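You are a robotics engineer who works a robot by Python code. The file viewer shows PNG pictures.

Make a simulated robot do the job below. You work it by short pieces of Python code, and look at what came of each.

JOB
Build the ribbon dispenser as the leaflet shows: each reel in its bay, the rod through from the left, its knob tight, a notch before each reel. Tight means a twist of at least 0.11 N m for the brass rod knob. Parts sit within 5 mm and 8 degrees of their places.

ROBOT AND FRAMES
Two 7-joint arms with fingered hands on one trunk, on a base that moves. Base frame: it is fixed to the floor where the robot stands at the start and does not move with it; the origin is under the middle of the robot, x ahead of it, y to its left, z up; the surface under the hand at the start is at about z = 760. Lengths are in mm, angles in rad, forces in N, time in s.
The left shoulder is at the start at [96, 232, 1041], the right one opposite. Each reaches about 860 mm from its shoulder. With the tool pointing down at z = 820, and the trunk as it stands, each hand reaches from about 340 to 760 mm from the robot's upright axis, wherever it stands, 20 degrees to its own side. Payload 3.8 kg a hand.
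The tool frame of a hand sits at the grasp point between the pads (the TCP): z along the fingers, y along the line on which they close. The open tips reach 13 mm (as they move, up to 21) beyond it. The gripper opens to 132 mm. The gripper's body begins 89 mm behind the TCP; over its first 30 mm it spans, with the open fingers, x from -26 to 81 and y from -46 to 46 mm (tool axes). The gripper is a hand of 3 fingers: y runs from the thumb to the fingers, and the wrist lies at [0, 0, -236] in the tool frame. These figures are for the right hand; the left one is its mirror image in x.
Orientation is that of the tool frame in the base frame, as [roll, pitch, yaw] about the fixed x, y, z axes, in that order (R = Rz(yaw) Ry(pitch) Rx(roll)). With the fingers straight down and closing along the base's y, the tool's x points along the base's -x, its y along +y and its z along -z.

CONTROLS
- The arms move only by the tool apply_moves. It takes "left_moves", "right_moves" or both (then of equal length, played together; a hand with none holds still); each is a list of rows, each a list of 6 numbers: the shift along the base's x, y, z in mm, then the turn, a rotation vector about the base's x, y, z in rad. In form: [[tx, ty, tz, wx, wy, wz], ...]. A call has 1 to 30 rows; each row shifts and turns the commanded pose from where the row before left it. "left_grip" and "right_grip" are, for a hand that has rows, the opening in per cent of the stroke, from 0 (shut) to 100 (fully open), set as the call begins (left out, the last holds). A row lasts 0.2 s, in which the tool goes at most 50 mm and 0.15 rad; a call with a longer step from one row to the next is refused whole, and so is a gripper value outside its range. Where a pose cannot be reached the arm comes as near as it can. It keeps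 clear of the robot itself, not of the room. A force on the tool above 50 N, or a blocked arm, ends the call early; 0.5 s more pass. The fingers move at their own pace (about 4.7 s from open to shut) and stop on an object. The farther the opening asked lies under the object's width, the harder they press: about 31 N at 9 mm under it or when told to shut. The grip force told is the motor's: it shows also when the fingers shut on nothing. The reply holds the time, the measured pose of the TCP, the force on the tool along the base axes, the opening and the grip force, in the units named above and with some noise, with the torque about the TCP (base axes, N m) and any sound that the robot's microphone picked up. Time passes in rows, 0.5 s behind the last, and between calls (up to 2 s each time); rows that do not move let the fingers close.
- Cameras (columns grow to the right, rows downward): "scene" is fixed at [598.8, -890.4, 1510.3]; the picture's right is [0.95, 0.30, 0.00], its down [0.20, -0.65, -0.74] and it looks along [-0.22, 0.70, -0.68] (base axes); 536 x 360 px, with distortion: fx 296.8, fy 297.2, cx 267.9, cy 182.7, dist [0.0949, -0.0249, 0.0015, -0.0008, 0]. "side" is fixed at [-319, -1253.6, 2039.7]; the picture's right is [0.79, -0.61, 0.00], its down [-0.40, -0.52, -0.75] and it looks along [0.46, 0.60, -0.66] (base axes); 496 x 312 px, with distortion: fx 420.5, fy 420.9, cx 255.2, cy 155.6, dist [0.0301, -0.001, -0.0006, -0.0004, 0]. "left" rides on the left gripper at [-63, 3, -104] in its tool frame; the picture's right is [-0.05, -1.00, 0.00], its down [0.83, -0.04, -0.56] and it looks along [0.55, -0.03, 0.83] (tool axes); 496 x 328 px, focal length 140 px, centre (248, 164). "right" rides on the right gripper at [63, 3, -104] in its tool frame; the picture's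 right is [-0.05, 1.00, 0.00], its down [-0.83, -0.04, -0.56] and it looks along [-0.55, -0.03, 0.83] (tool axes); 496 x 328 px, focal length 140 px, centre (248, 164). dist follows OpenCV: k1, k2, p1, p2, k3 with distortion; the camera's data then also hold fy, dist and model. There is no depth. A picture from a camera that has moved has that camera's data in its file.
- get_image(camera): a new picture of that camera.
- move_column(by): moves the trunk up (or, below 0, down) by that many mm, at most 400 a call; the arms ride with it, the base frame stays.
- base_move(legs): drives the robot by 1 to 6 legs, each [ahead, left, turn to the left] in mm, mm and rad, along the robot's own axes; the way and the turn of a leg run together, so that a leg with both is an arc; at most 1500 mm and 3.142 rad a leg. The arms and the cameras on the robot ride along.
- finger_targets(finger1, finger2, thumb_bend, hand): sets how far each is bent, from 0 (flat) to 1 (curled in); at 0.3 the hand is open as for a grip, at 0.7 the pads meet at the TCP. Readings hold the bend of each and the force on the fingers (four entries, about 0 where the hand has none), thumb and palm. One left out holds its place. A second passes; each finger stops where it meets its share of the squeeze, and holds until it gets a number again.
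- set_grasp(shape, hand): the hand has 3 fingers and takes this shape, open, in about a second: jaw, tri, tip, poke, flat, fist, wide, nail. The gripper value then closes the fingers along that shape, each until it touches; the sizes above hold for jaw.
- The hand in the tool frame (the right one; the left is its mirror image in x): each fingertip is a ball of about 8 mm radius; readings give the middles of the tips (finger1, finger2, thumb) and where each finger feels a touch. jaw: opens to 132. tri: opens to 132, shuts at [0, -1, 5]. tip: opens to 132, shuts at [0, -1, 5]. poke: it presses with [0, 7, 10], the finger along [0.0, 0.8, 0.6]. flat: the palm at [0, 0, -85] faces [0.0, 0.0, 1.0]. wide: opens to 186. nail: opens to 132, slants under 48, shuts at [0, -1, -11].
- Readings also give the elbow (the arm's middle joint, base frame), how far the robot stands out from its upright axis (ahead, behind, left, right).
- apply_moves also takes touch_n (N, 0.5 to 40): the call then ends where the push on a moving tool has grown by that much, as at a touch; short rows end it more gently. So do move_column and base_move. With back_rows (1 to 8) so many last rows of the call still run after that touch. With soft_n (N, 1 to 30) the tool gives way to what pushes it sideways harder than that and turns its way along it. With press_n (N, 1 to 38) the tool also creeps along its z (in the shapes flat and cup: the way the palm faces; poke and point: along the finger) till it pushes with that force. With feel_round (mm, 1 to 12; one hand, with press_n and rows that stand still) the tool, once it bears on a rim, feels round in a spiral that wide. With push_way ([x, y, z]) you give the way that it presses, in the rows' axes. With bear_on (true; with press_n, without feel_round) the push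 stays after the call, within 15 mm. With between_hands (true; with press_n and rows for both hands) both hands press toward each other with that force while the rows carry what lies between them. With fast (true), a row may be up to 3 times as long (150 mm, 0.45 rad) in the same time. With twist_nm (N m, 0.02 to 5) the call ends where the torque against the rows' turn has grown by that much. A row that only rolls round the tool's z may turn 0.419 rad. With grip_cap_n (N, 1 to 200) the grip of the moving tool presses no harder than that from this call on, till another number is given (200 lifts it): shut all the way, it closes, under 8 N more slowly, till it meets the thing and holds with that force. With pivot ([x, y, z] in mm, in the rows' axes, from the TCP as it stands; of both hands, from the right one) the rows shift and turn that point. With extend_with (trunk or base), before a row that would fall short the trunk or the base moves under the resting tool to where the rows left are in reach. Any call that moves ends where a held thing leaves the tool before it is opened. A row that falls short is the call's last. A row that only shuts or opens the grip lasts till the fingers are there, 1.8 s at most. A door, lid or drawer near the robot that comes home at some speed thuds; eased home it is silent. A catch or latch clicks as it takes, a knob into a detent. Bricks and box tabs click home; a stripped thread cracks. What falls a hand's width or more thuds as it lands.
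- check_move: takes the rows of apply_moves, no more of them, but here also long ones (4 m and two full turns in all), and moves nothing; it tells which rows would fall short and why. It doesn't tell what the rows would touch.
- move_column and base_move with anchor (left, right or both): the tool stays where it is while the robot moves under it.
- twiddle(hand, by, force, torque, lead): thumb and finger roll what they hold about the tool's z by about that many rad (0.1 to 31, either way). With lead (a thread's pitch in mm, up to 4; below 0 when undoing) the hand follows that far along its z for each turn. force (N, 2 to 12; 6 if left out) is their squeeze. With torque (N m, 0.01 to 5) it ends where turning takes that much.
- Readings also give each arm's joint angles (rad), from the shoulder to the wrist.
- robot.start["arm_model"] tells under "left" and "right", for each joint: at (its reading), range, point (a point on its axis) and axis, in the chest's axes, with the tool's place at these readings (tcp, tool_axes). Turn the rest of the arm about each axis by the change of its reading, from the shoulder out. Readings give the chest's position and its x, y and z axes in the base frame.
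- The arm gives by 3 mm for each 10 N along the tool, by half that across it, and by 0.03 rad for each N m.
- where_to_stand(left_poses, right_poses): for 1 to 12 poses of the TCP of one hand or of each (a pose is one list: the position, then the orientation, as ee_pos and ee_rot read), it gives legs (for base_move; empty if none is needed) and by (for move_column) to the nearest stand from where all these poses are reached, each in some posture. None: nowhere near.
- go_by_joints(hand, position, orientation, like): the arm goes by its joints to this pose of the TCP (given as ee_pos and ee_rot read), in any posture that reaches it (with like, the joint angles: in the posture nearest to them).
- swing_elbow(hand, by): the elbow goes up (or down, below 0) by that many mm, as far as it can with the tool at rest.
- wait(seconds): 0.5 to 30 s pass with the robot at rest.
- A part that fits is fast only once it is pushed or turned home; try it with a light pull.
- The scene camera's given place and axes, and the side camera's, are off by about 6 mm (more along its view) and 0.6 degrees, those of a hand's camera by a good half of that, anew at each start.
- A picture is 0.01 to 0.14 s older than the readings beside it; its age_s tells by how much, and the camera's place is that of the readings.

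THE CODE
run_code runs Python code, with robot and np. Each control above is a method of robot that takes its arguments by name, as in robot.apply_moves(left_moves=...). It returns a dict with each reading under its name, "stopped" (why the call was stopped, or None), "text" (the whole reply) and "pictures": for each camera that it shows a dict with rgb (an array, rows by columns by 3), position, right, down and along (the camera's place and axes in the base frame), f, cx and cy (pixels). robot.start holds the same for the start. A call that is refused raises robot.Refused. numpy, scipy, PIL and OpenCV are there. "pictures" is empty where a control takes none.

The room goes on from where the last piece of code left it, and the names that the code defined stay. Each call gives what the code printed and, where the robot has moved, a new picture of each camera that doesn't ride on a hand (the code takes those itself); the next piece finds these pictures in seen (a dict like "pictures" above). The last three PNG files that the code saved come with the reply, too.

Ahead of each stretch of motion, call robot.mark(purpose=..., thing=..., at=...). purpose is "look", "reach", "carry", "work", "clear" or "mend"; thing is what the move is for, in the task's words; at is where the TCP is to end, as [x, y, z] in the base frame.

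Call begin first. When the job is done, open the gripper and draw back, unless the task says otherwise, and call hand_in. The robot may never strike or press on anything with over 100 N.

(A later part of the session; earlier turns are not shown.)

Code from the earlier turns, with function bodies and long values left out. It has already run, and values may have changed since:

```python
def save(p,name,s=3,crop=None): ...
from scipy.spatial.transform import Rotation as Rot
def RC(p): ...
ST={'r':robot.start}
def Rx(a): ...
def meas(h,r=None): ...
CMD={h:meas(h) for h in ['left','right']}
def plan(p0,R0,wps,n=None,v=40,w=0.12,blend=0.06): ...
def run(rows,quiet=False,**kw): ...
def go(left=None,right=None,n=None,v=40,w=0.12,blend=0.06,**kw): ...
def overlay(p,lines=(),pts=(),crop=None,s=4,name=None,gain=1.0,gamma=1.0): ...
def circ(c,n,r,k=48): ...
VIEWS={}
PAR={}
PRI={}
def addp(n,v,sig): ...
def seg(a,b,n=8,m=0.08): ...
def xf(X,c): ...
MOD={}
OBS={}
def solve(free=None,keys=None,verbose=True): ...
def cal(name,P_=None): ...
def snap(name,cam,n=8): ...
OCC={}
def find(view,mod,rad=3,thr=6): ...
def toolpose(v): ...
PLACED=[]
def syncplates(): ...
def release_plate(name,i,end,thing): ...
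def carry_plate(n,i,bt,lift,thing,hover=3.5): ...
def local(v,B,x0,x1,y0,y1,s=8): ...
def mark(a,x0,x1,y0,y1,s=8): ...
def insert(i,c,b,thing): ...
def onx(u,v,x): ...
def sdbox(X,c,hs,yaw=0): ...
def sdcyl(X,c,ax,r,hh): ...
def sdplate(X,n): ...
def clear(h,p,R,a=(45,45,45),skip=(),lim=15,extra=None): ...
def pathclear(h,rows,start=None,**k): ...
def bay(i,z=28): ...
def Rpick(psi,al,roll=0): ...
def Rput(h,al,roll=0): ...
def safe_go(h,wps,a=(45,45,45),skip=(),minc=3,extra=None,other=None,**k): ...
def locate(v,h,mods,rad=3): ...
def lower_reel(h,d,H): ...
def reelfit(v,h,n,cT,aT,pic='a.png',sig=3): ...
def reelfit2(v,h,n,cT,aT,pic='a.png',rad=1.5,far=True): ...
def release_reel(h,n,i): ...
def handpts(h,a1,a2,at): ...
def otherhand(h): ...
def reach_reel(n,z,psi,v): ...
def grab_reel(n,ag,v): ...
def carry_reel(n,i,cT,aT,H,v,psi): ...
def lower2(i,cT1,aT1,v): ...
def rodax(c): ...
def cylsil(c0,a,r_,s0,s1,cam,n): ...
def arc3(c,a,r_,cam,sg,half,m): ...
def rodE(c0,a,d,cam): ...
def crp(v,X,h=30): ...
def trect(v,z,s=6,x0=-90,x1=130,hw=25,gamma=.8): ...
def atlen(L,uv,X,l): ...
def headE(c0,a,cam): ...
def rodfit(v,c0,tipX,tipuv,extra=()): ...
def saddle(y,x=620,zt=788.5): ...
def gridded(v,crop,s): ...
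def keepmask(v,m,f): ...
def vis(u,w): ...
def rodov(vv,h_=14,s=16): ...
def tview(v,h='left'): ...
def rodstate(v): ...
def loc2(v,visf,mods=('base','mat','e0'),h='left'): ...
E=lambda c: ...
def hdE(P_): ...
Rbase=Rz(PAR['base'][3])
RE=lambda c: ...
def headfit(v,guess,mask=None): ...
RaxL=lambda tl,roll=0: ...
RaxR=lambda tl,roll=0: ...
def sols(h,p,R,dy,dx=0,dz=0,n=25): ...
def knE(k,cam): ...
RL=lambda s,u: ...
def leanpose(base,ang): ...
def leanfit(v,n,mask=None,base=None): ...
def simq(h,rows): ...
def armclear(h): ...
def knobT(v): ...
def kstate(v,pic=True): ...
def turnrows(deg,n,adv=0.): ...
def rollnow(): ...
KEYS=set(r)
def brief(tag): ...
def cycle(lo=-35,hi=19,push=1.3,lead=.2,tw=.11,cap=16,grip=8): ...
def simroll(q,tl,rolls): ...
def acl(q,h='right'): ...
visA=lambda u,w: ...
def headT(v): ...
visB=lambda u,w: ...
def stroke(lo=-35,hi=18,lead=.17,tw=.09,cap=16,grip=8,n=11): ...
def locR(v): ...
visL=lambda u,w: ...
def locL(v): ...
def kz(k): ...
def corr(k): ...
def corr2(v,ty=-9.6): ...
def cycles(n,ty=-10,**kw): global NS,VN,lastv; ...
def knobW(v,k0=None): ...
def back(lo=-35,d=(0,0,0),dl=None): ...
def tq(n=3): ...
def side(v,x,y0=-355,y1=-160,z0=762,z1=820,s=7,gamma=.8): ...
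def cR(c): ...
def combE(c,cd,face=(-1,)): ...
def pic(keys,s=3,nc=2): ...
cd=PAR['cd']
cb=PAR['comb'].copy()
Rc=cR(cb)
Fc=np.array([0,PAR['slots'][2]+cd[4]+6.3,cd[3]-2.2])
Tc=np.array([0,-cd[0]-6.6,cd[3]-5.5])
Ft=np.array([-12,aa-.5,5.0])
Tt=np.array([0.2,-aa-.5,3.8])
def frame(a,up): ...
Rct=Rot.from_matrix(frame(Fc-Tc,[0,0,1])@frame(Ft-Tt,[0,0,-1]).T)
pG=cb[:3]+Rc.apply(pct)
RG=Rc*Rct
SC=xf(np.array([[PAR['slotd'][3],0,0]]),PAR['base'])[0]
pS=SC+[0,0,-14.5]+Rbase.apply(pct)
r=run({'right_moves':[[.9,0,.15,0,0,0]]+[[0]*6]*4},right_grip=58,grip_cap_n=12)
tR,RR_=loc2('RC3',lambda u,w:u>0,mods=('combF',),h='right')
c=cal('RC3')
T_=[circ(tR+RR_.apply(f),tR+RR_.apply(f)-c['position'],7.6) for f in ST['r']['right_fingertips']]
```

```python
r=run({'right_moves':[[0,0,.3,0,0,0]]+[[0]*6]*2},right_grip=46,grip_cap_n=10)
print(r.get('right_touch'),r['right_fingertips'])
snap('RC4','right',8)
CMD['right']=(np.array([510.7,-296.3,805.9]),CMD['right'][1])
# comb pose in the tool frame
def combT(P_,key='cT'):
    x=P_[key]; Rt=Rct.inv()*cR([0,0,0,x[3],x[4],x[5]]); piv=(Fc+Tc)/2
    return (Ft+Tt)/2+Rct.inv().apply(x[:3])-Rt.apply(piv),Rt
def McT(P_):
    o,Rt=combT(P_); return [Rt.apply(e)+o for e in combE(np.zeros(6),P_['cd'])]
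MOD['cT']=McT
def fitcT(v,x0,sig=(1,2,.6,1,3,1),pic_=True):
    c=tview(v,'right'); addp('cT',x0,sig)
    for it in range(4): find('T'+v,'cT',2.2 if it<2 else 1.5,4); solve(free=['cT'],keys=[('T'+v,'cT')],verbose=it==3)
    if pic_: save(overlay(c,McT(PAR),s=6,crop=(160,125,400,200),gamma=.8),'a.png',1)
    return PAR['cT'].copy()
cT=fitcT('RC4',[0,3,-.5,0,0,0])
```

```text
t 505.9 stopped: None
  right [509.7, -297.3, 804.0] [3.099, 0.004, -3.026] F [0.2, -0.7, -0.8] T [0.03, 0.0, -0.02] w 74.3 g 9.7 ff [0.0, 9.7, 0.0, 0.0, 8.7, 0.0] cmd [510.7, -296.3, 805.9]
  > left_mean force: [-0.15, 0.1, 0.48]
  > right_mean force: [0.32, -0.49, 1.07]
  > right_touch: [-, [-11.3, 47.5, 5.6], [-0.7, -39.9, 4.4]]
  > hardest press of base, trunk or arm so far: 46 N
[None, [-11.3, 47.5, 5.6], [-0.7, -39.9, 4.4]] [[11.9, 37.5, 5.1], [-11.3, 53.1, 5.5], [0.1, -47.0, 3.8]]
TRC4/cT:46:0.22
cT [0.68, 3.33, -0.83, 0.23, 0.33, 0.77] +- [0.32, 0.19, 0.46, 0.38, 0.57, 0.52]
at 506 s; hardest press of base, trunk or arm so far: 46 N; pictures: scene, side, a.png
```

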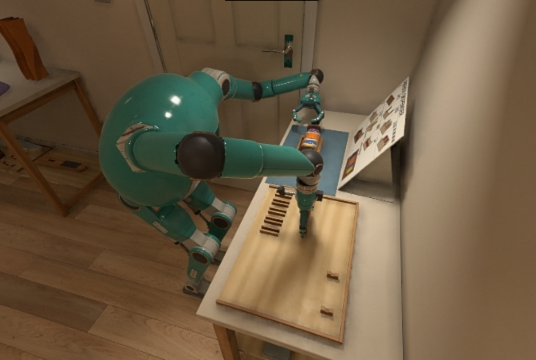

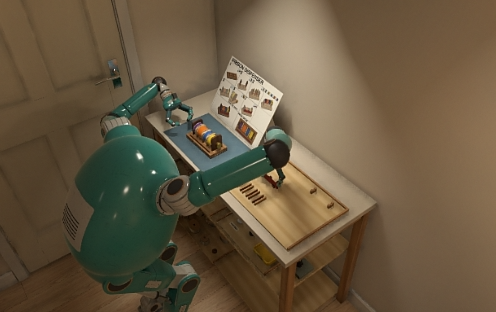

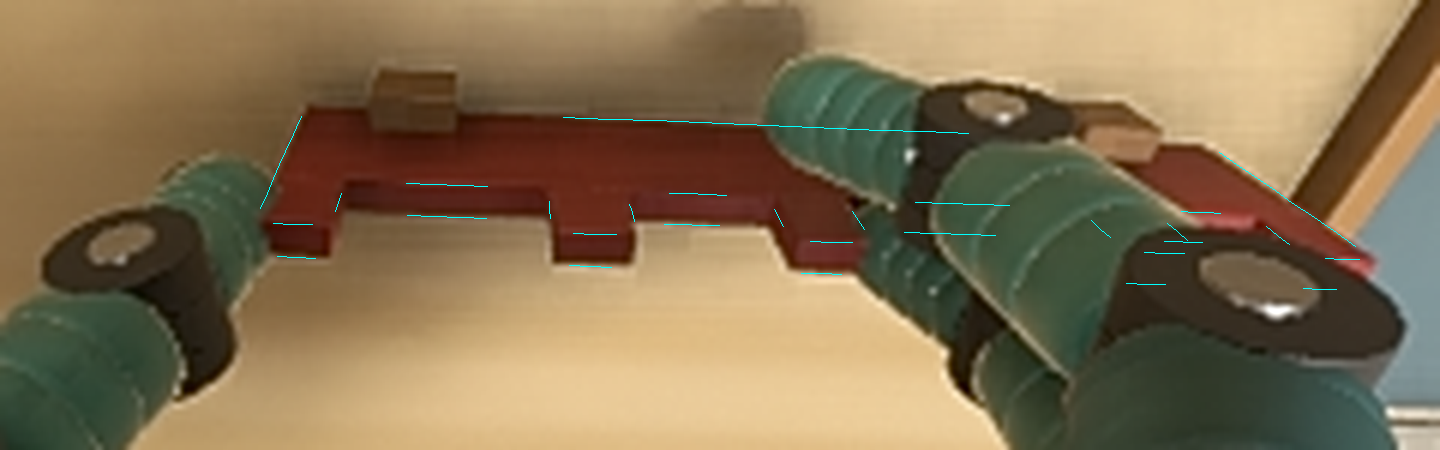

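```python
def comb_to_tool(loc,ang=(0,0,0),key='cT'):
    # TCP pose that puts the comb's bottom middle at loc (slot frame, z from board top) with yaw,lean,tilt
    o,Rt=combT(PAR,key); Rw=Rbase*cR([0,0,0,*ang]); R=Rw*Rt.inv(); return SC+Rbase.apply(loc)-R.apply(o),R
pH,RH=comb_to_tool([-.5,-1,12],(0,0,-1)); print(pH)
o,Rt=combT(PAR); ex=np.array([np.r_[o+Rt.apply([0,y,z]),3] for y in np.linspace(-81,81,28) for z in(3,20,34)])
p0,R0=CMD['right']
W=[(p0+[0,0,42],R0),(np.array([400,-175,858.]),RH),(pH+[-8,-40,18],RH),(pH,RH)]
robot.mark(purpose='carry',thing='red notched comb',at=[float(x) for x in pS])
lift=[[0,0,z,0,0,0] for z in(2,4,6,8)]
rest=plan(p0+[0,0,20],R0,W,n=22)
# blend the first rows of the carry into the lift
rows=np.zeros((4+21,6)); rows[:4]=lift; rows[3:]+=np.array(rest); rows={'right_moves':rows.tolist()}
print(np.round(rows['right_moves'],1)[:8,:3].tolist())
pc=pathclear('right',rows,a=(37,53,47),skip=('comb','rod','knob'),extra=ex); print(pc); t=robot.check_move(**rows)['text']; print(t); simq('right',rows)
```

```text
[401.429  57.643 835.013]
[[0.0, 0.0, 2.0], [0.0, 0.0, 4.0], [0.0, 0.0, 6.0], [-0.7, 0.8, 9.7], [-2.2, 2.5, 5.1], [-4.6, 5.0, 7.3], [-8.9, 9.8, 6.7], [-14.6, 16.0, 3.7]]
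{'table': (6.4, 0), 'tray': (0.4, 0), 'e4': (9.1, 24), 'd1': (11.6, 24), 'd2': (10.2, 23), 'd3': (11.7, 24), 'board': (10.6, 24), 'e0': (11.6, 24), 'purple': (12.7, 24), 'blue': (12.9, 24), 'yellow': (12.9, 24), 'orange': (12.5, 24)}
every row is in reach
right fingertips at the last pose, as now bent (base frame): [[385.0, 94.0, 829.0], [406.0, 113.0, 829.0], [409.0, 12.0, 829.0]]
3 [ 2.55  1.07 -2.11  1.76 -1.09  1.07  2.41] [ 334. -514. 1186.] 0.0
7 [ 2.63  1.04 -2.09  1.86 -1.08  1.08  2.53] [ 329. -500. 1206.] 0.0
11 [ 2.71  0.88 -2.04  1.99 -1.06  1.02  2.78] [ 333. -447. 1231.] 0.0
15 [ 2.71  0.63 -1.95  1.85 -1.    1.02  2.89] [ 344. -365. 1230.] 0.0
19 [ 2.68  0.35 -1.88  1.54 -0.93  1.09  2.9 ] [ 342. -279. 1206.] 0.0
23 [ 2.63  0.15 -1.85  1.26 -0.9   1.16  2.85] [ 335. -223. 1170.] 0.0
24 [ 2.62  0.15 -1.85  1.24 -0.9   1.16  2.84] [ 334. -221. 1168.] 0.0
at 506 s; hardest press of base, trunk or arm so far: 46 N; pictures: scene, side
```

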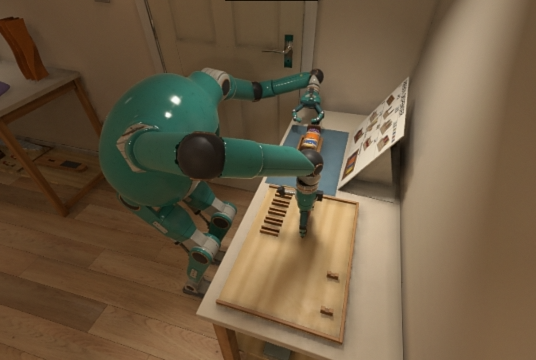

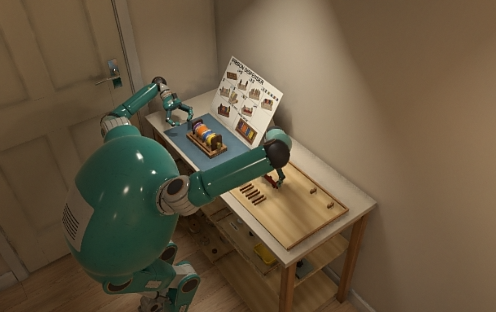

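```python
r=run(rows); print(r.get('right_touch'),r['right_fingertips'],r['right_joint angles'])
snap('RC5','right',8); snap('LC5','left',8)
cT=fitcT('RC5',cT,pic_=False)
save(np.vstack([overlay(cal('TRC5'),McT(PAR),s=6,crop=(160,105,400,205),gamma=.8),overlay(cal('LC5'),[],s=6,crop=(130,30,370,180),gamma=.7)]),'a.png',1)
```

```text
t 511.4 stopped: None
  right [401.9, 57.8, 833.7] [3.131, 0.006, -2.997] F [-0.6, 0.9, -0.2] T [0.03, 0.0, -0.04] w 74.0 g 10.2 ff [0.0, 9.3, 0.0, 0.0, 8.9, 0.0] cmd [401.4, 57.6, 835.0]
  > right_touch: [-, [-11.2, 48.1, 4.8], [-1.6, -39.5, 4.2]]
  > hardest press of base, trunk or arm so far: 46 N
[None, [-11.2, 48.1, 4.8], [-1.6, -39.5, 4.2]] [[11.9, 37.5, 5.1], [-11.3, 53.1, 5.5], [0.1, -47.0, 3.8]] [2.613, 0.145, -1.847, 1.237, -0.915, 1.169, 2.843]
TRC5/cT:41:0.21
cT [0.51, 3.23, -0.76, 0.44, 0.42, 1.43] +- [0.31, 0.18, 0.44, 0.38, 0.58, 0.52]
at 511 s; hardest press of base, trunk or arm so far: 46 N; pictures: scene, side, a.png
```

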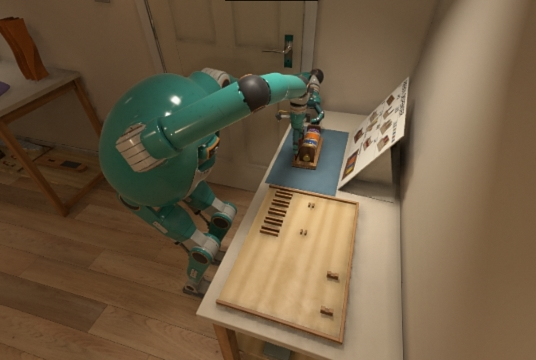

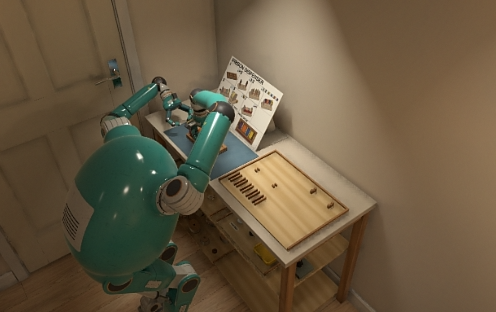

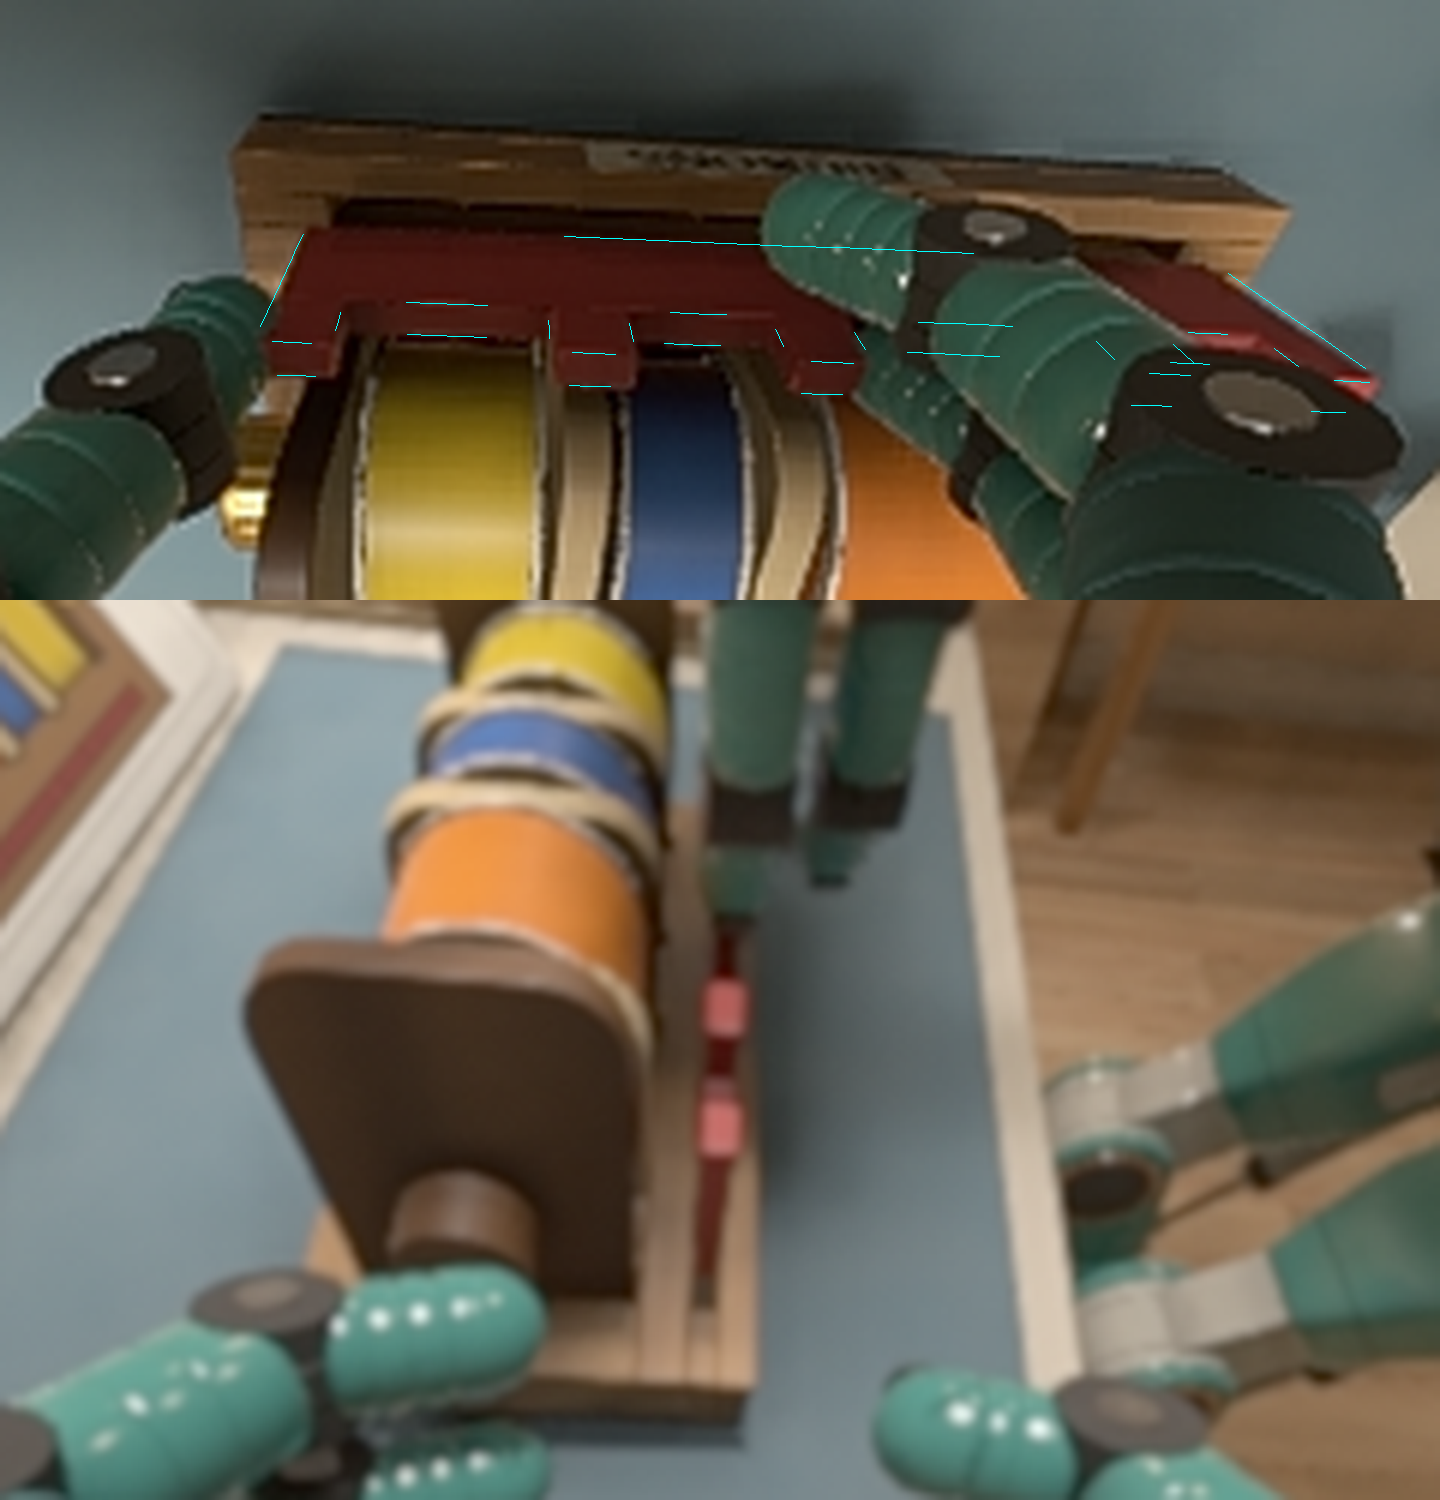

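```python
bd=PAR['based']; sx0=PAR['slotd'][3]
addp('sl',[sx0,3.4,84.5,-84.5],[.4,.4,.6,.6]); addp('bth',[22.1],[.6])
def MbR(P_):
    x,w,ya,yb=P_['sl']; th=P_['bth'][0]; a,b=bd
    E=[seg([-a,-b,0],[-a,b,0],30,.02),seg([-a,-b,-th],[-a,b,-th],24,.02),seg([-a,-b,0],[-a+22,-b,0],6,.15),seg([-a,b,0],[-a+20,b,0],6,.15),seg([-a,-b,0],[-a,-b,-th],4,.2),seg([-a,b,0],[-a,b,-th],4,.2),
       seg([x-w,yb,0],[x-w,ya,0],30,.02),seg([x-w,ya,0],[x+w*.3,ya,0],2,.4),seg([x-w,yb,0],[x+w*.3,yb,0],2,.4)]
    return [xf(e,P_['base']) for e in E]
def MbL(P_):
    x,w,ya,yb=P_['sl']; th=P_['bth'][0]; a,b=bd
    E=[seg([-a,-20,0],[-a,b,0],20,.03),seg([-a,b,0],[-a+40,b,0],10,.1),seg([-a,b,-th],[-a+40,b,-th],8,.1),seg([x-w,ya,0],[x+w,ya,0],2,.4)]
    return [xf(e,P_['base']) for e in E]
def MsL(P_):
    x,w,ya,yb=P_['sl']; a,b=bd
    return [xf(e,P_['base']) for e in [seg([x-w,yb,0],[x-w,ya,0],24,.03),seg([x+w,yb,0],[x+w,ya,0],24,.03),seg([-a,-b,0],[-a,-20,0],8,.05),seg([-a,-b,0],[-a+20,-b,0],4,.15),seg([x-w,yb,0],[x+w,yb,0],2,.4)]]
def cW(P_):
    x=P_['cW']; return SC+Rbase.apply(x[:3]),Rbase*cR([0,0,0,*x[3:]])
def McR(P_):
    o,R=cW(P_); L_,t,hb,ht,w=P_['cd']; E=combE(np.zeros(6),P_['cd'])+[seg([-t,-82,0],[-t,-45,0],6),seg([-t,60,0],[-t,82,0],5)]
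    return [R.apply(e)+o for e in E]
def McL(P_):
    o,R=cW(P_); L_,t,hb,ht,w=P_['cd']; s=P_['slots']; E=[]
    for sx in(-t,t): E+=[seg([sx,L_,0],[sx,L_,ht],10,.1),seg([sx,L_,ht],[sx,s[0]-w,ht],4,.25),seg([sx,s[1]+w,ht],[sx,s[1]-w,ht],4,.25),seg([sx,20,hb],[sx,32,hb],3,.1)]
    for y,z in[(L_,ht),(s[0]-w,ht),(s[1]+w,ht),(s[1]-w,ht)]: E.append(seg([-t,y,z],[t,y,z],2,.35))
    return [R.apply(e)+o for e in E]
MOD.update(bR=MbR,bL=MbL,sL=MsL,cR_=McR,cL_=McL)
def fitW(vr,vl,x0,free2=(),extra=()):
    addp('cW',x0,[2,2,2,1,2,1]); PRI['v_'+vr][1][:]=[1.5]*3+[.004]*3
    PAR['v_'+vl]=PAR['v_LC1']+np.r_[np.array(VIEWS['LC1']['position'])-VIEWS[vl]['position'],Rot.from_matrix(RC(VIEWS['LC1']).T@RC(VIEWS[vl])).as_rotvec()]; addp('v_'+vl,PAR['v_'+vl],[.3]*3+[.001]*3); OCC[vl]=list(PLACED)
    ks=[(vr,'bR'),(vr,'cR_'),(vl,'bL'),(vl,'mat'),(vl,'cL_')]+list(extra)
    for it in range(4):
        for v,m in ks: find(v,m,2 if it<2 else 1.4,2.5)
        solve(free=['cW','v_'+vr,'v_'+vl]+list(free2),keys=[k for k in ks if k in OBS],verbose=it==3)
    o,R=cW(PAR); print('corners (slot frame)',Rbase.inv().apply(o+R.apply([[0,cd[0],0],[0,-cd[0],0]])-SC).round(2).tolist(),'slot',(PAR['sl']-[sx0,0,0,0]).round(2))
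    t,Rr_=toolpose(vr); print('tool',t,'-read',t-meas('right')[0],np.degrees((Rr_*meas('right')[1].inv()).as_rotvec()))
    save(np.hstack([overlay(cal(vr),MbR(PAR)+McR(PAR),s=6,crop=(190,90,400,230),gamma=.6),overlay(cal(vl),MbL(PAR)+McL(PAR),s=10,crop=(230,85,265,169),gamma=.7)]),'a.png',1)
    return PAR['cW'].copy()
for it in range(3):
    for m in('mat','bL','sL'): find('LC1',m,1.5,2.5)
    solve(free=['v_LC1','sl'],keys=[('LC1',m) for m in('mat','bL','sL')],verbose=it==2)
x=fitW('RC5','LC5',[-.5,-1,11.5,0,0,-.5],free2=['sl','bth'],extra=[('LC1','sL'),('LC1','bL')])
```

```text
LC1/mat:76:0.10 LC1/bL:40:0.09 LC1/sL:62:0.10
sl [-37.51, 3.72, 84.49, -84.25] +- [0.15, 0.11, 0.41, 0.54]
RC5/bR:69:0.19 RC5/cR_:50:0.21 LC5/bL:40:0.15 LC5/mat:72:0.10 LC5/cL_:50:0.19 LC1/sL:62:0.10 LC1/bL:40:0.10
cW [-0.08, -1.27, 11.06, -0.17, -0.76, -0.93] +- [0.22, 0.34, 0.39, 0.14, 0.33, 0.25]
sl [-37.47, 3.69, 84.51, -84.24] +- [0.1, 0.1, 0.32, 0.35]
bth [22.43] +- [0.32]
corners (slot frame) [[0.18, 82.71, 9.69], [-0.34, -85.24, 12.42]] slot [ -0.34   3.69  84.51 -84.24]
tool [402.116  57.428 833.196] -read [ 0.216 -0.372 -0.504] [-0.133  0.    -0.059]
at 511 s; hardest press of base, trunk or arm so far: 46 N; pictures: a.png
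```

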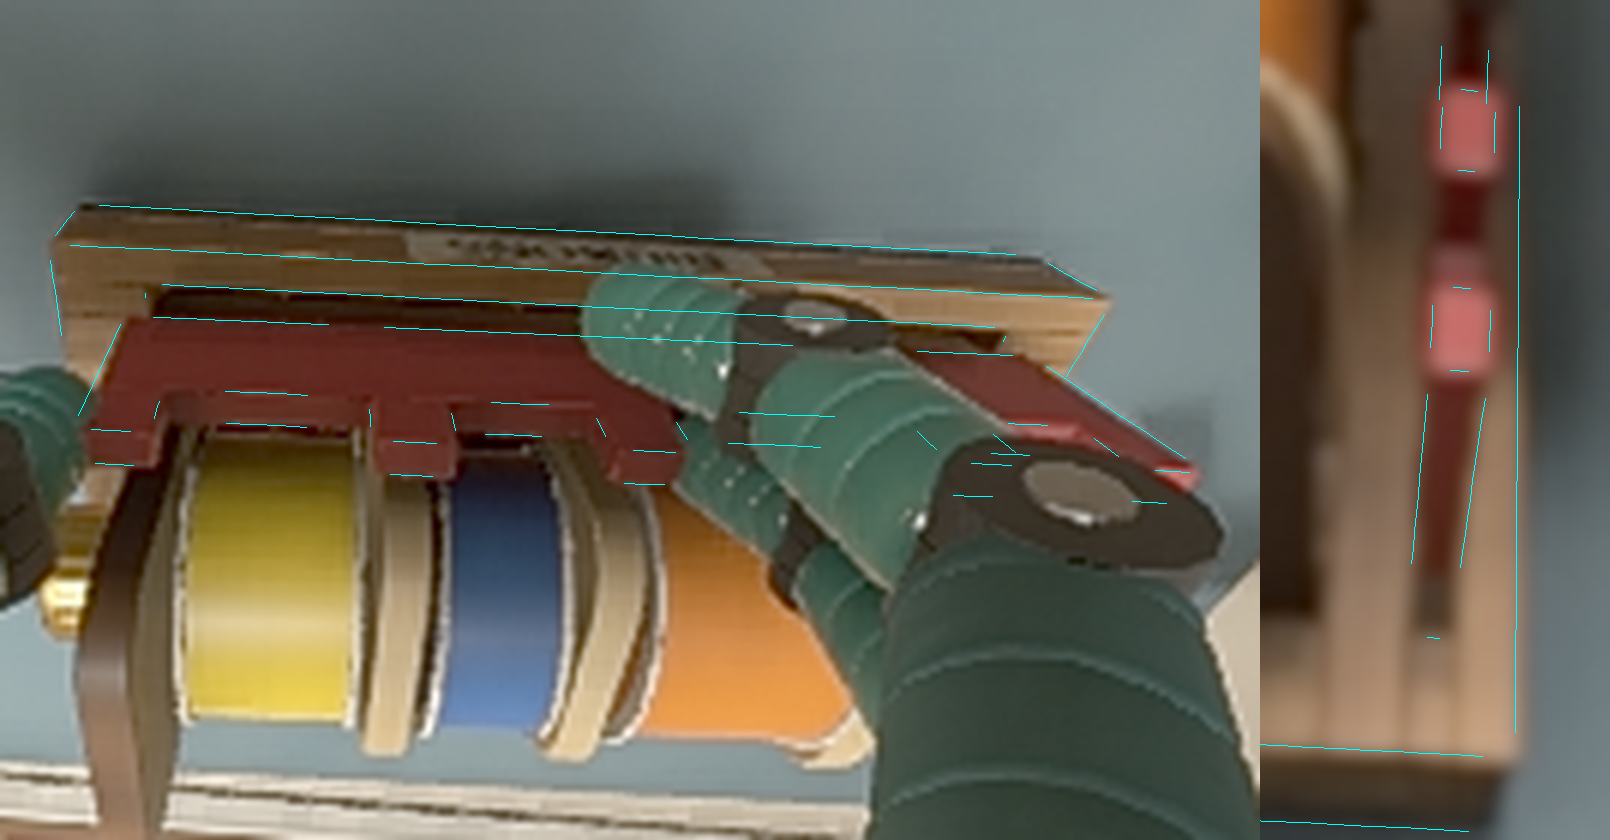

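```python
def movecomb(tgts,vr,**k):
    t,R=toolpose(vr); CMD['right']=(t,R); o,Rw=cW(PAR); W=[]
    for g in tgts:
        o2,R2=cW({'cW':np.array(g,float)}); dR=R2*Rw.inv(); W.append((o2+dR.apply(t-o),dR*R))
    return go(right=W,**k)
g=[-.34,-.5,3.0,0,-.3,-1.0]
r=movecomb([g],'RC5',n=4,touch_n=3)
snap('RC6','right',8); snap('LC6','left',8)
x=fitW('RC6','LC6',g)
```

```text
t 512.5 stopped: None
  right [402.3, 59.3, 825.4] [3.129, -0.006, -2.996] F [-0.3, 0.7, -0.3] T [-0.01, -0.01, 0.0] w 74.0 g 10.0 ff [0.1, 9.4, 0.1, 0.0, 8.9, 0.0] cmd [402.3, 58.2, 825.2]
  > right_touch: [-, [-11.1, 48.7, 4.8], [-0.9, -39.2, 4.0]]
  > hardest press of base, trunk or arm so far: 46 N
RC6/bR:60:0.21 RC6/cR_:53:0.28 LC6/bL:40:0.15 LC6/mat:72:0.10 LC6/cL_:50:0.30
cW [-0.9, 0.43, 3.57, -0.3, 0.05, -1.16] +- [0.22, 0.33, 0.4, 0.15, 0.35, 0.26]
corners (slot frame) [[-0.47, 84.4, 1.87], [-1.34, -83.53, 5.28]] slot [ -0.34   3.69  84.51 -84.24]
tool [401.796  59.057 825.41 ] -read [-0.504 -0.243  0.01 ] [-0.118 -0.093 -0.152]
at 513 s; hardest press of base, trunk or arm so far: 46 N; pictures: scene, side, a.png
```

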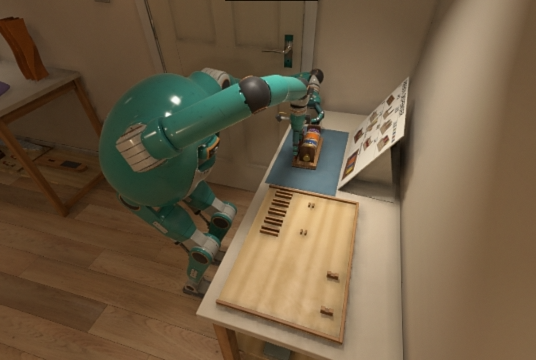

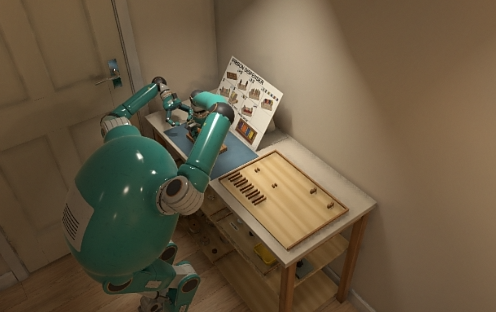

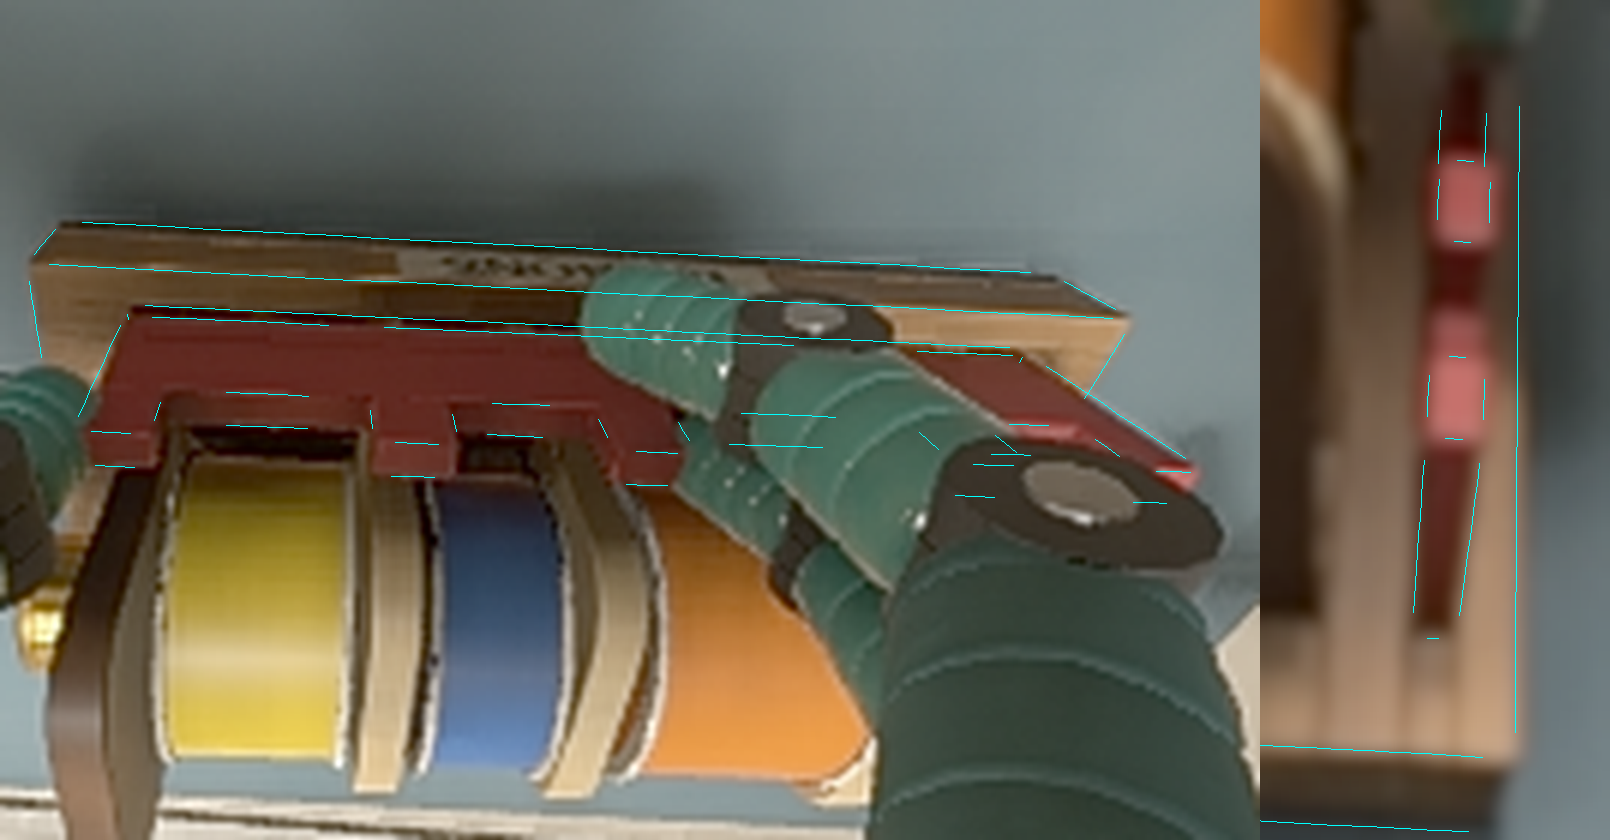

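```python
G=[[-.4,0,2.2,-.05,0,-1.15],[-.35,0.1,-1.5,0,0,-.9],[-.35,.15,-6,0,0,-.3]]
r=movecomb(G,'RC6',n=9,touch_n=3)
snap('RC7','right',8); snap('LC7','left',8)
dz=meas('right')[0][2]-825.4
x=fitW('RC7','LC7',G[-1] if not r['stopped'] else [-.35,.1,3.57+dz,0,0,-1])
```

```text
t 514.5 stopped: None
  right [402.0, 58.9, 816.3] [3.12, 0.001, -2.988] F [-0.9, -0.5, -0.4] T [0.0, 0.01, 0.02] w 74.0 g 9.7 ff [0.0, 9.6, 0.1, 0.1, 8.9, 0.0] cmd [402.6, 58.2, 815.2]
  > right_touch: [-, [-10.6, 48.8, 4.9], [-1.7, -40.1, 4.5]]
  > hardest press of base, trunk or arm so far: 46 N
RC7/bR:52:0.19 RC7/cR_:51:0.33 LC7/bL:39:0.10 LC7/mat:75:0.10 LC7/cL_:50:0.29
cW [1.25, -0.08, -6.45, 0.36, -2.65, -0.77] +- [0.24, 0.32, 0.4, 0.14, 0.37, 0.26]
corners (slot frame) [[0.76, 83.9, -7.58], [1.73, -84.05, -5.32]] slot [ -0.34   3.69  84.51 -84.24]
tool [402.699  58.277 815.288] -read [ 0.699 -0.623 -1.012] [-0.115  0.064 -0.064]
at 515 s; hardest press of base, trunk or arm so far: 46 N; pictures: scene, side, a.png
```

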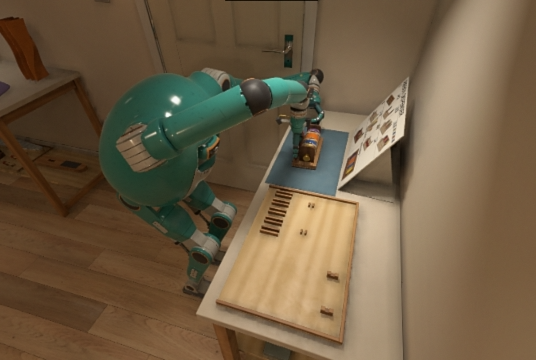

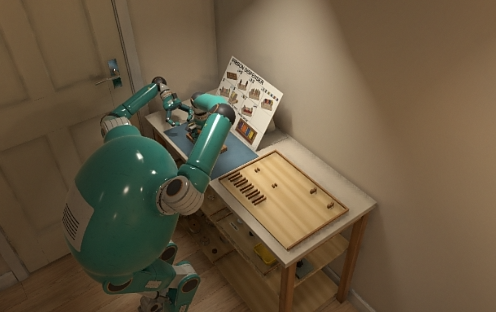

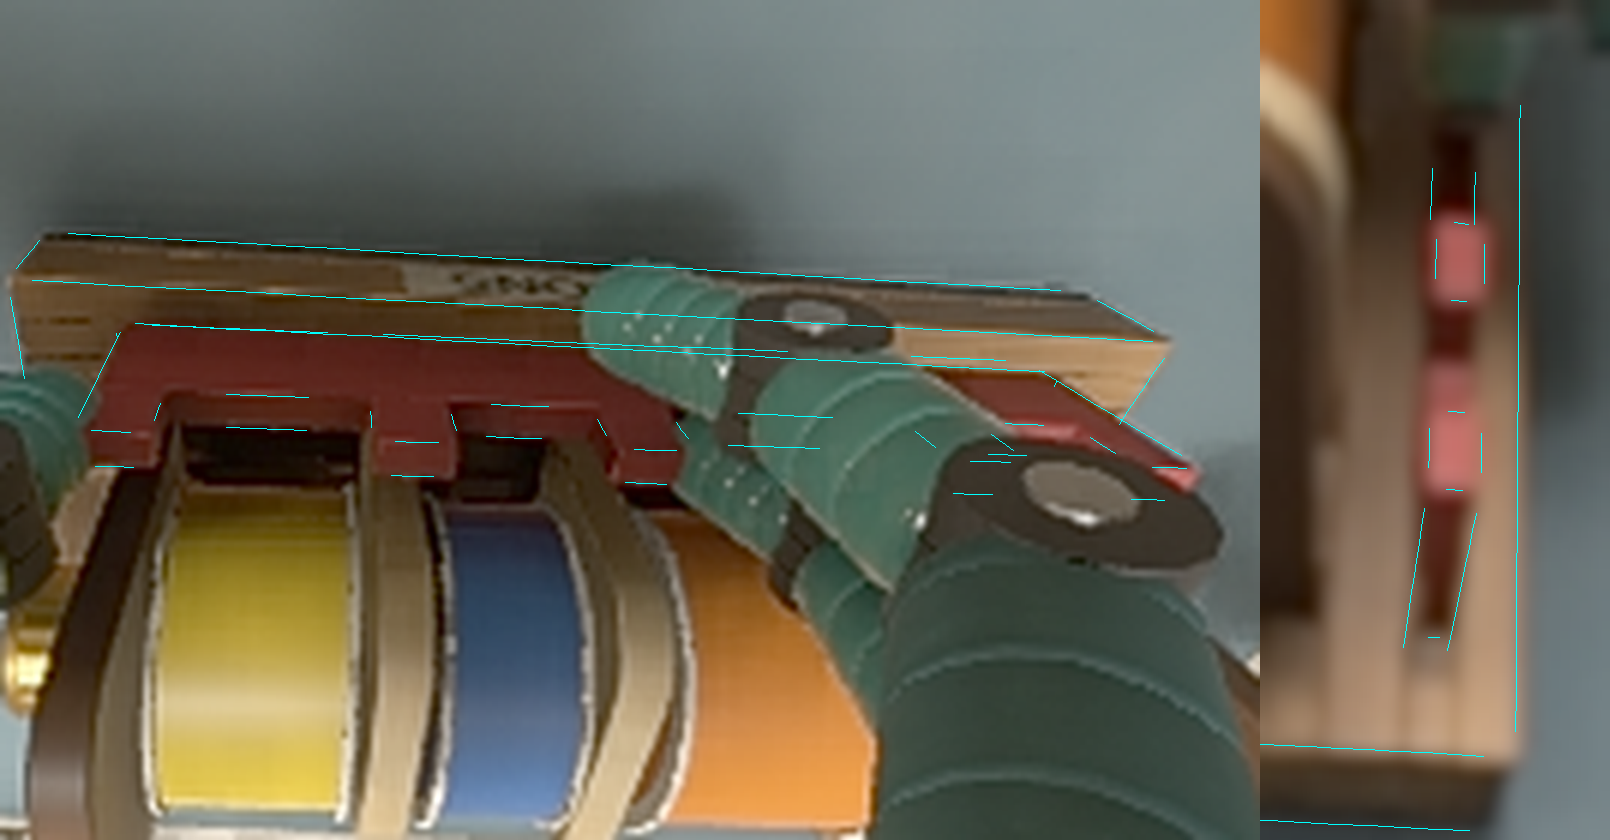

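```python
robot.mark(purpose='work',thing='red notched comb',at=[402.5,58.3,806.5])
p,R=CMD['right']
r=go(right=[(p+[0,0,-12],Rx(.3)*R)],n=8,touch_n=4); print(r.get('right_touch'),[k for k in r if k not in KEYS])
snap('RC8','right',8); snap('LC8','left',8)
def McR(P_):
    o,R=cW(P_); L_,t,hb,ht,w=P_['cd']; E=[e for e in combE(np.zeros(6),P_['cd']) if e[:,2].min()>10]+[seg([-t,y,17],[-t,y,ht],6) for y in(-L_,L_)]
    return [R.apply(e)+o for e in E]
def McL(P_):
    o,R=cW(P_); L_,t,hb,ht,w=P_['cd']; s=P_['slots']; E=[]
    for sx in(-t,t): E+=[seg([sx,L_,16],[sx,L_,ht],7,.1),seg([sx,L_,ht],[sx,s[0]-w,ht],4,.25),seg([sx,s[1]+w,ht],[sx,s[1]-w,ht],4,.25),seg([sx,20,hb],[sx,32,hb],3,.1)]
    for y,z in[(L_,ht),(s[0]-w,ht),(s[1]+w,ht),(s[1]-w,ht)]: E.append(seg([-t,y,z],[t,y,z],2,.35))
    return [R.apply(e)+o for e in E]
MOD.update(cR_=McR,cL_=McL)
x=fitW('RC8','LC8',[-.35,.1,3.57+meas('right')[0][2]-825.6,0,0,0])
```

```text
t 516.6 stopped: stopped in row 8 (right hand): the force on the tool changed by as much as was asked; the commanded pose now lies on the row's line, as far along as the tool got
  right [403.0, 57.9, 807.4] [3.112, 0.001, -2.989] F [0.1, -1.2, -0.2] T [0.07, 0.01, 0.0] w 73.9 g 9.9 ff [0.0, 9.5, 0.0, 0.0, 7.8, 0.0] cmd [403.0, 57.9, 807.4]
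  > right_touch: [-, [-11.5, 49.3, 5.4], [-1.5, -40.3, 4.3]]
  > hardest press of base, trunk or arm so far: 46 N
[None, [-11.5, 49.3, 5.4], [-1.5, -40.3, 4.3]] ['stopped in row 8 (right hand)']
RC8/bR:56:0.16 RC8/cR_:38:0.35 LC8/bL:39:0.10 LC8/mat:76:0.10 LC8/cL_:44:0.29
cW [0.39, 0.05, -13.66, 0.29, -0.58, 0.07] +- [0.44, 0.38, 0.43, 0.19, 0.7, 0.34]
corners (slot frame) [[-0.03, 84.03, -13.55], [0.81, -83.94, -13.76]] slot [ -0.34   3.69  84.51 -84.24]
tool [403.398  57.741 807.202] -read [ 0.398 -0.159 -0.198] [-0.047 -0.052  0.08 ]
at 517 s; hardest press of base, trunk or arm so far: 46 N; pictures: scene, side, a.png
```

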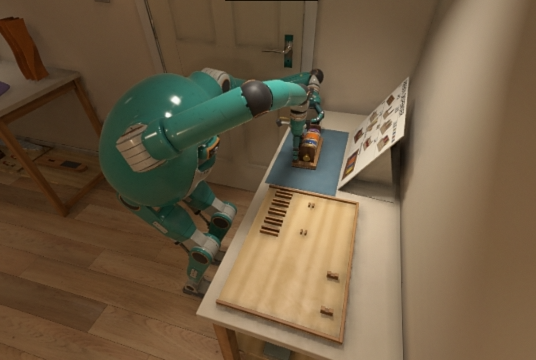

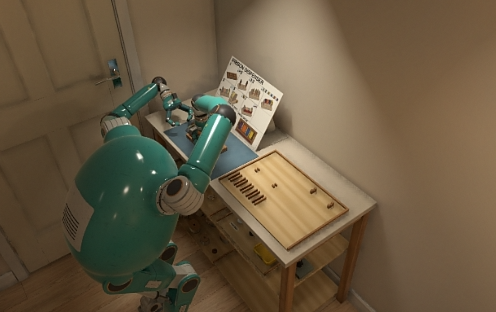

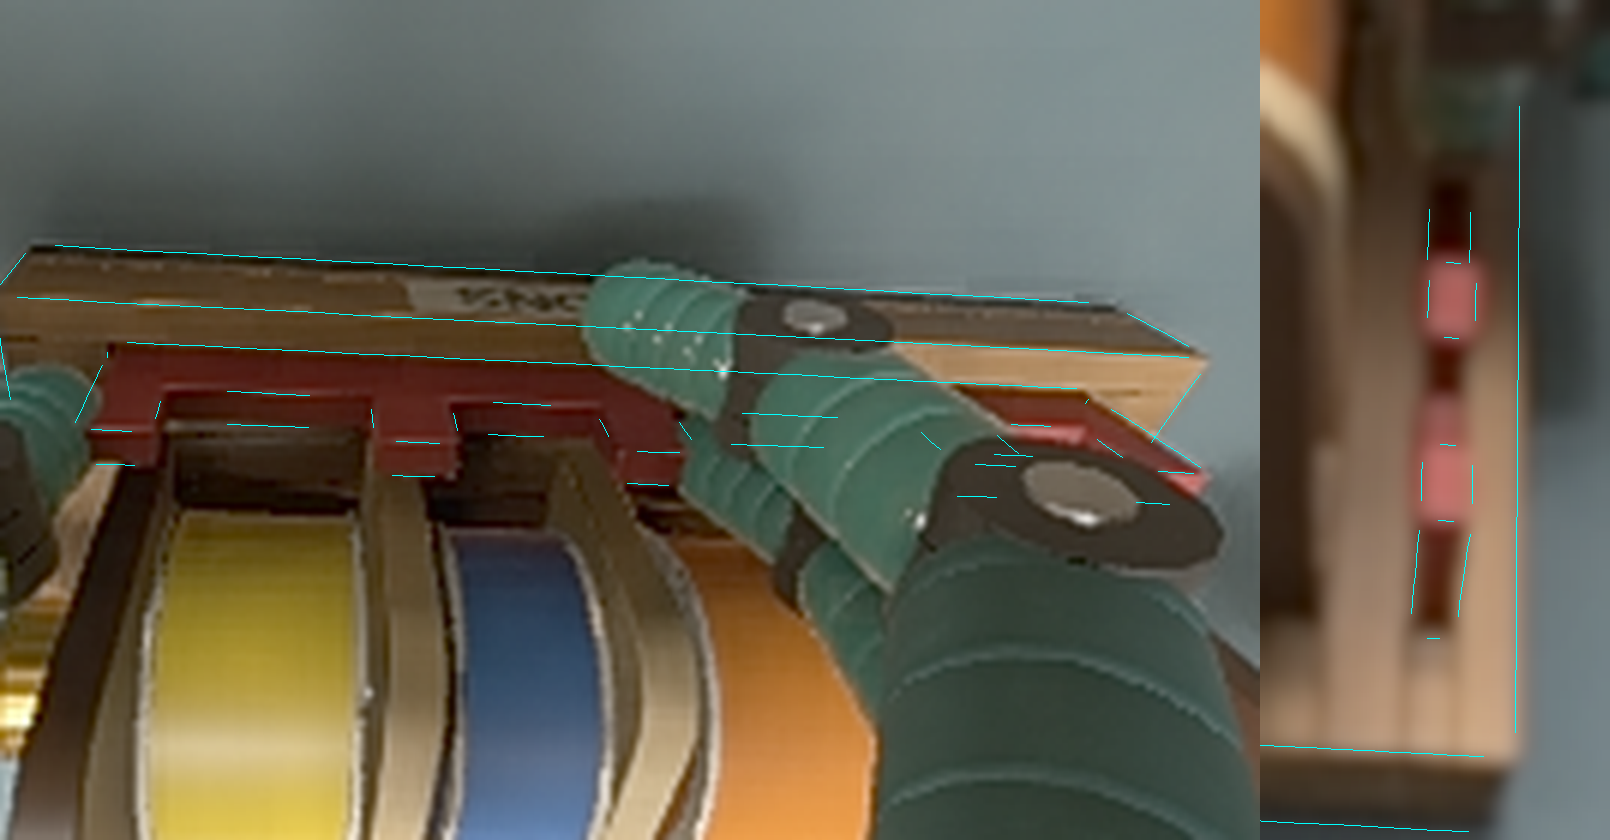

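```python
r=run({'right_moves':[[-.15,.05,-1.3,0,0,0]]*3+[[0]*6]*2},touch_n=14); print(r.get('right_touch'),r['right_fingertips'],[k for k in r if k not in KEYS])
snap('RC9','right',8); snap('LC9','left',8)
x=fitW('RC9','LC9',[-.35,.1,-14,0,0,0])
```

```text
t 517.7 stopped: None
  right [403.5, 59.3, 807.8] [3.109, 0.006, -2.989] F [-0.8, -1.9, 6.6] T [0.18, -0.04, -0.01] w 74.3 g 9.6 ff [0.0, 12.2, 0.0, 0.0, 9.5, 0.0] cmd [402.6, 58.0, 803.5]
  > left_mean force: [-0.26, -0.16, -0.13]
  > right_mean force: [-0.24, -2.5, 6.02]
  > right_touch: [-, [-11.3, 49.8, 8.0], [-0.4, -41.3, 5.3]]
  > hardest press of base, trunk or arm so far: 46 N
[None, [-11.3, 49.8, 8.0], [-0.4, -41.3, 5.3]] [[11.9, 37.5, 5.1], [-12.2, 52.6, 3.4], [0.3, -47.1, 3.4]] []
RC9/bR:55:0.12 RC9/cR_:38:0.20 LC9/bL:39:0.10 LC9/mat:76:0.10 LC9/cL_:44:0.30
cW [0.87, 0.39, -13.52, 0.16, -1.36, 0.06] +- [0.43, 0.37, 0.42, 0.18, 0.69, 0.32]
corners (slot frame) [[0.63, 84.38, -13.43], [1.11, -83.59, -13.61]] slot [ -0.34   3.69  84.51 -84.24]
tool [403.394  58.427 806.768] -read [-0.106 -0.873 -1.032] [-0.087  0.024  0.048]
at 518 s; hardest press of base, trunk or arm so far: 46 N; pictures: scene, side, a.png
```

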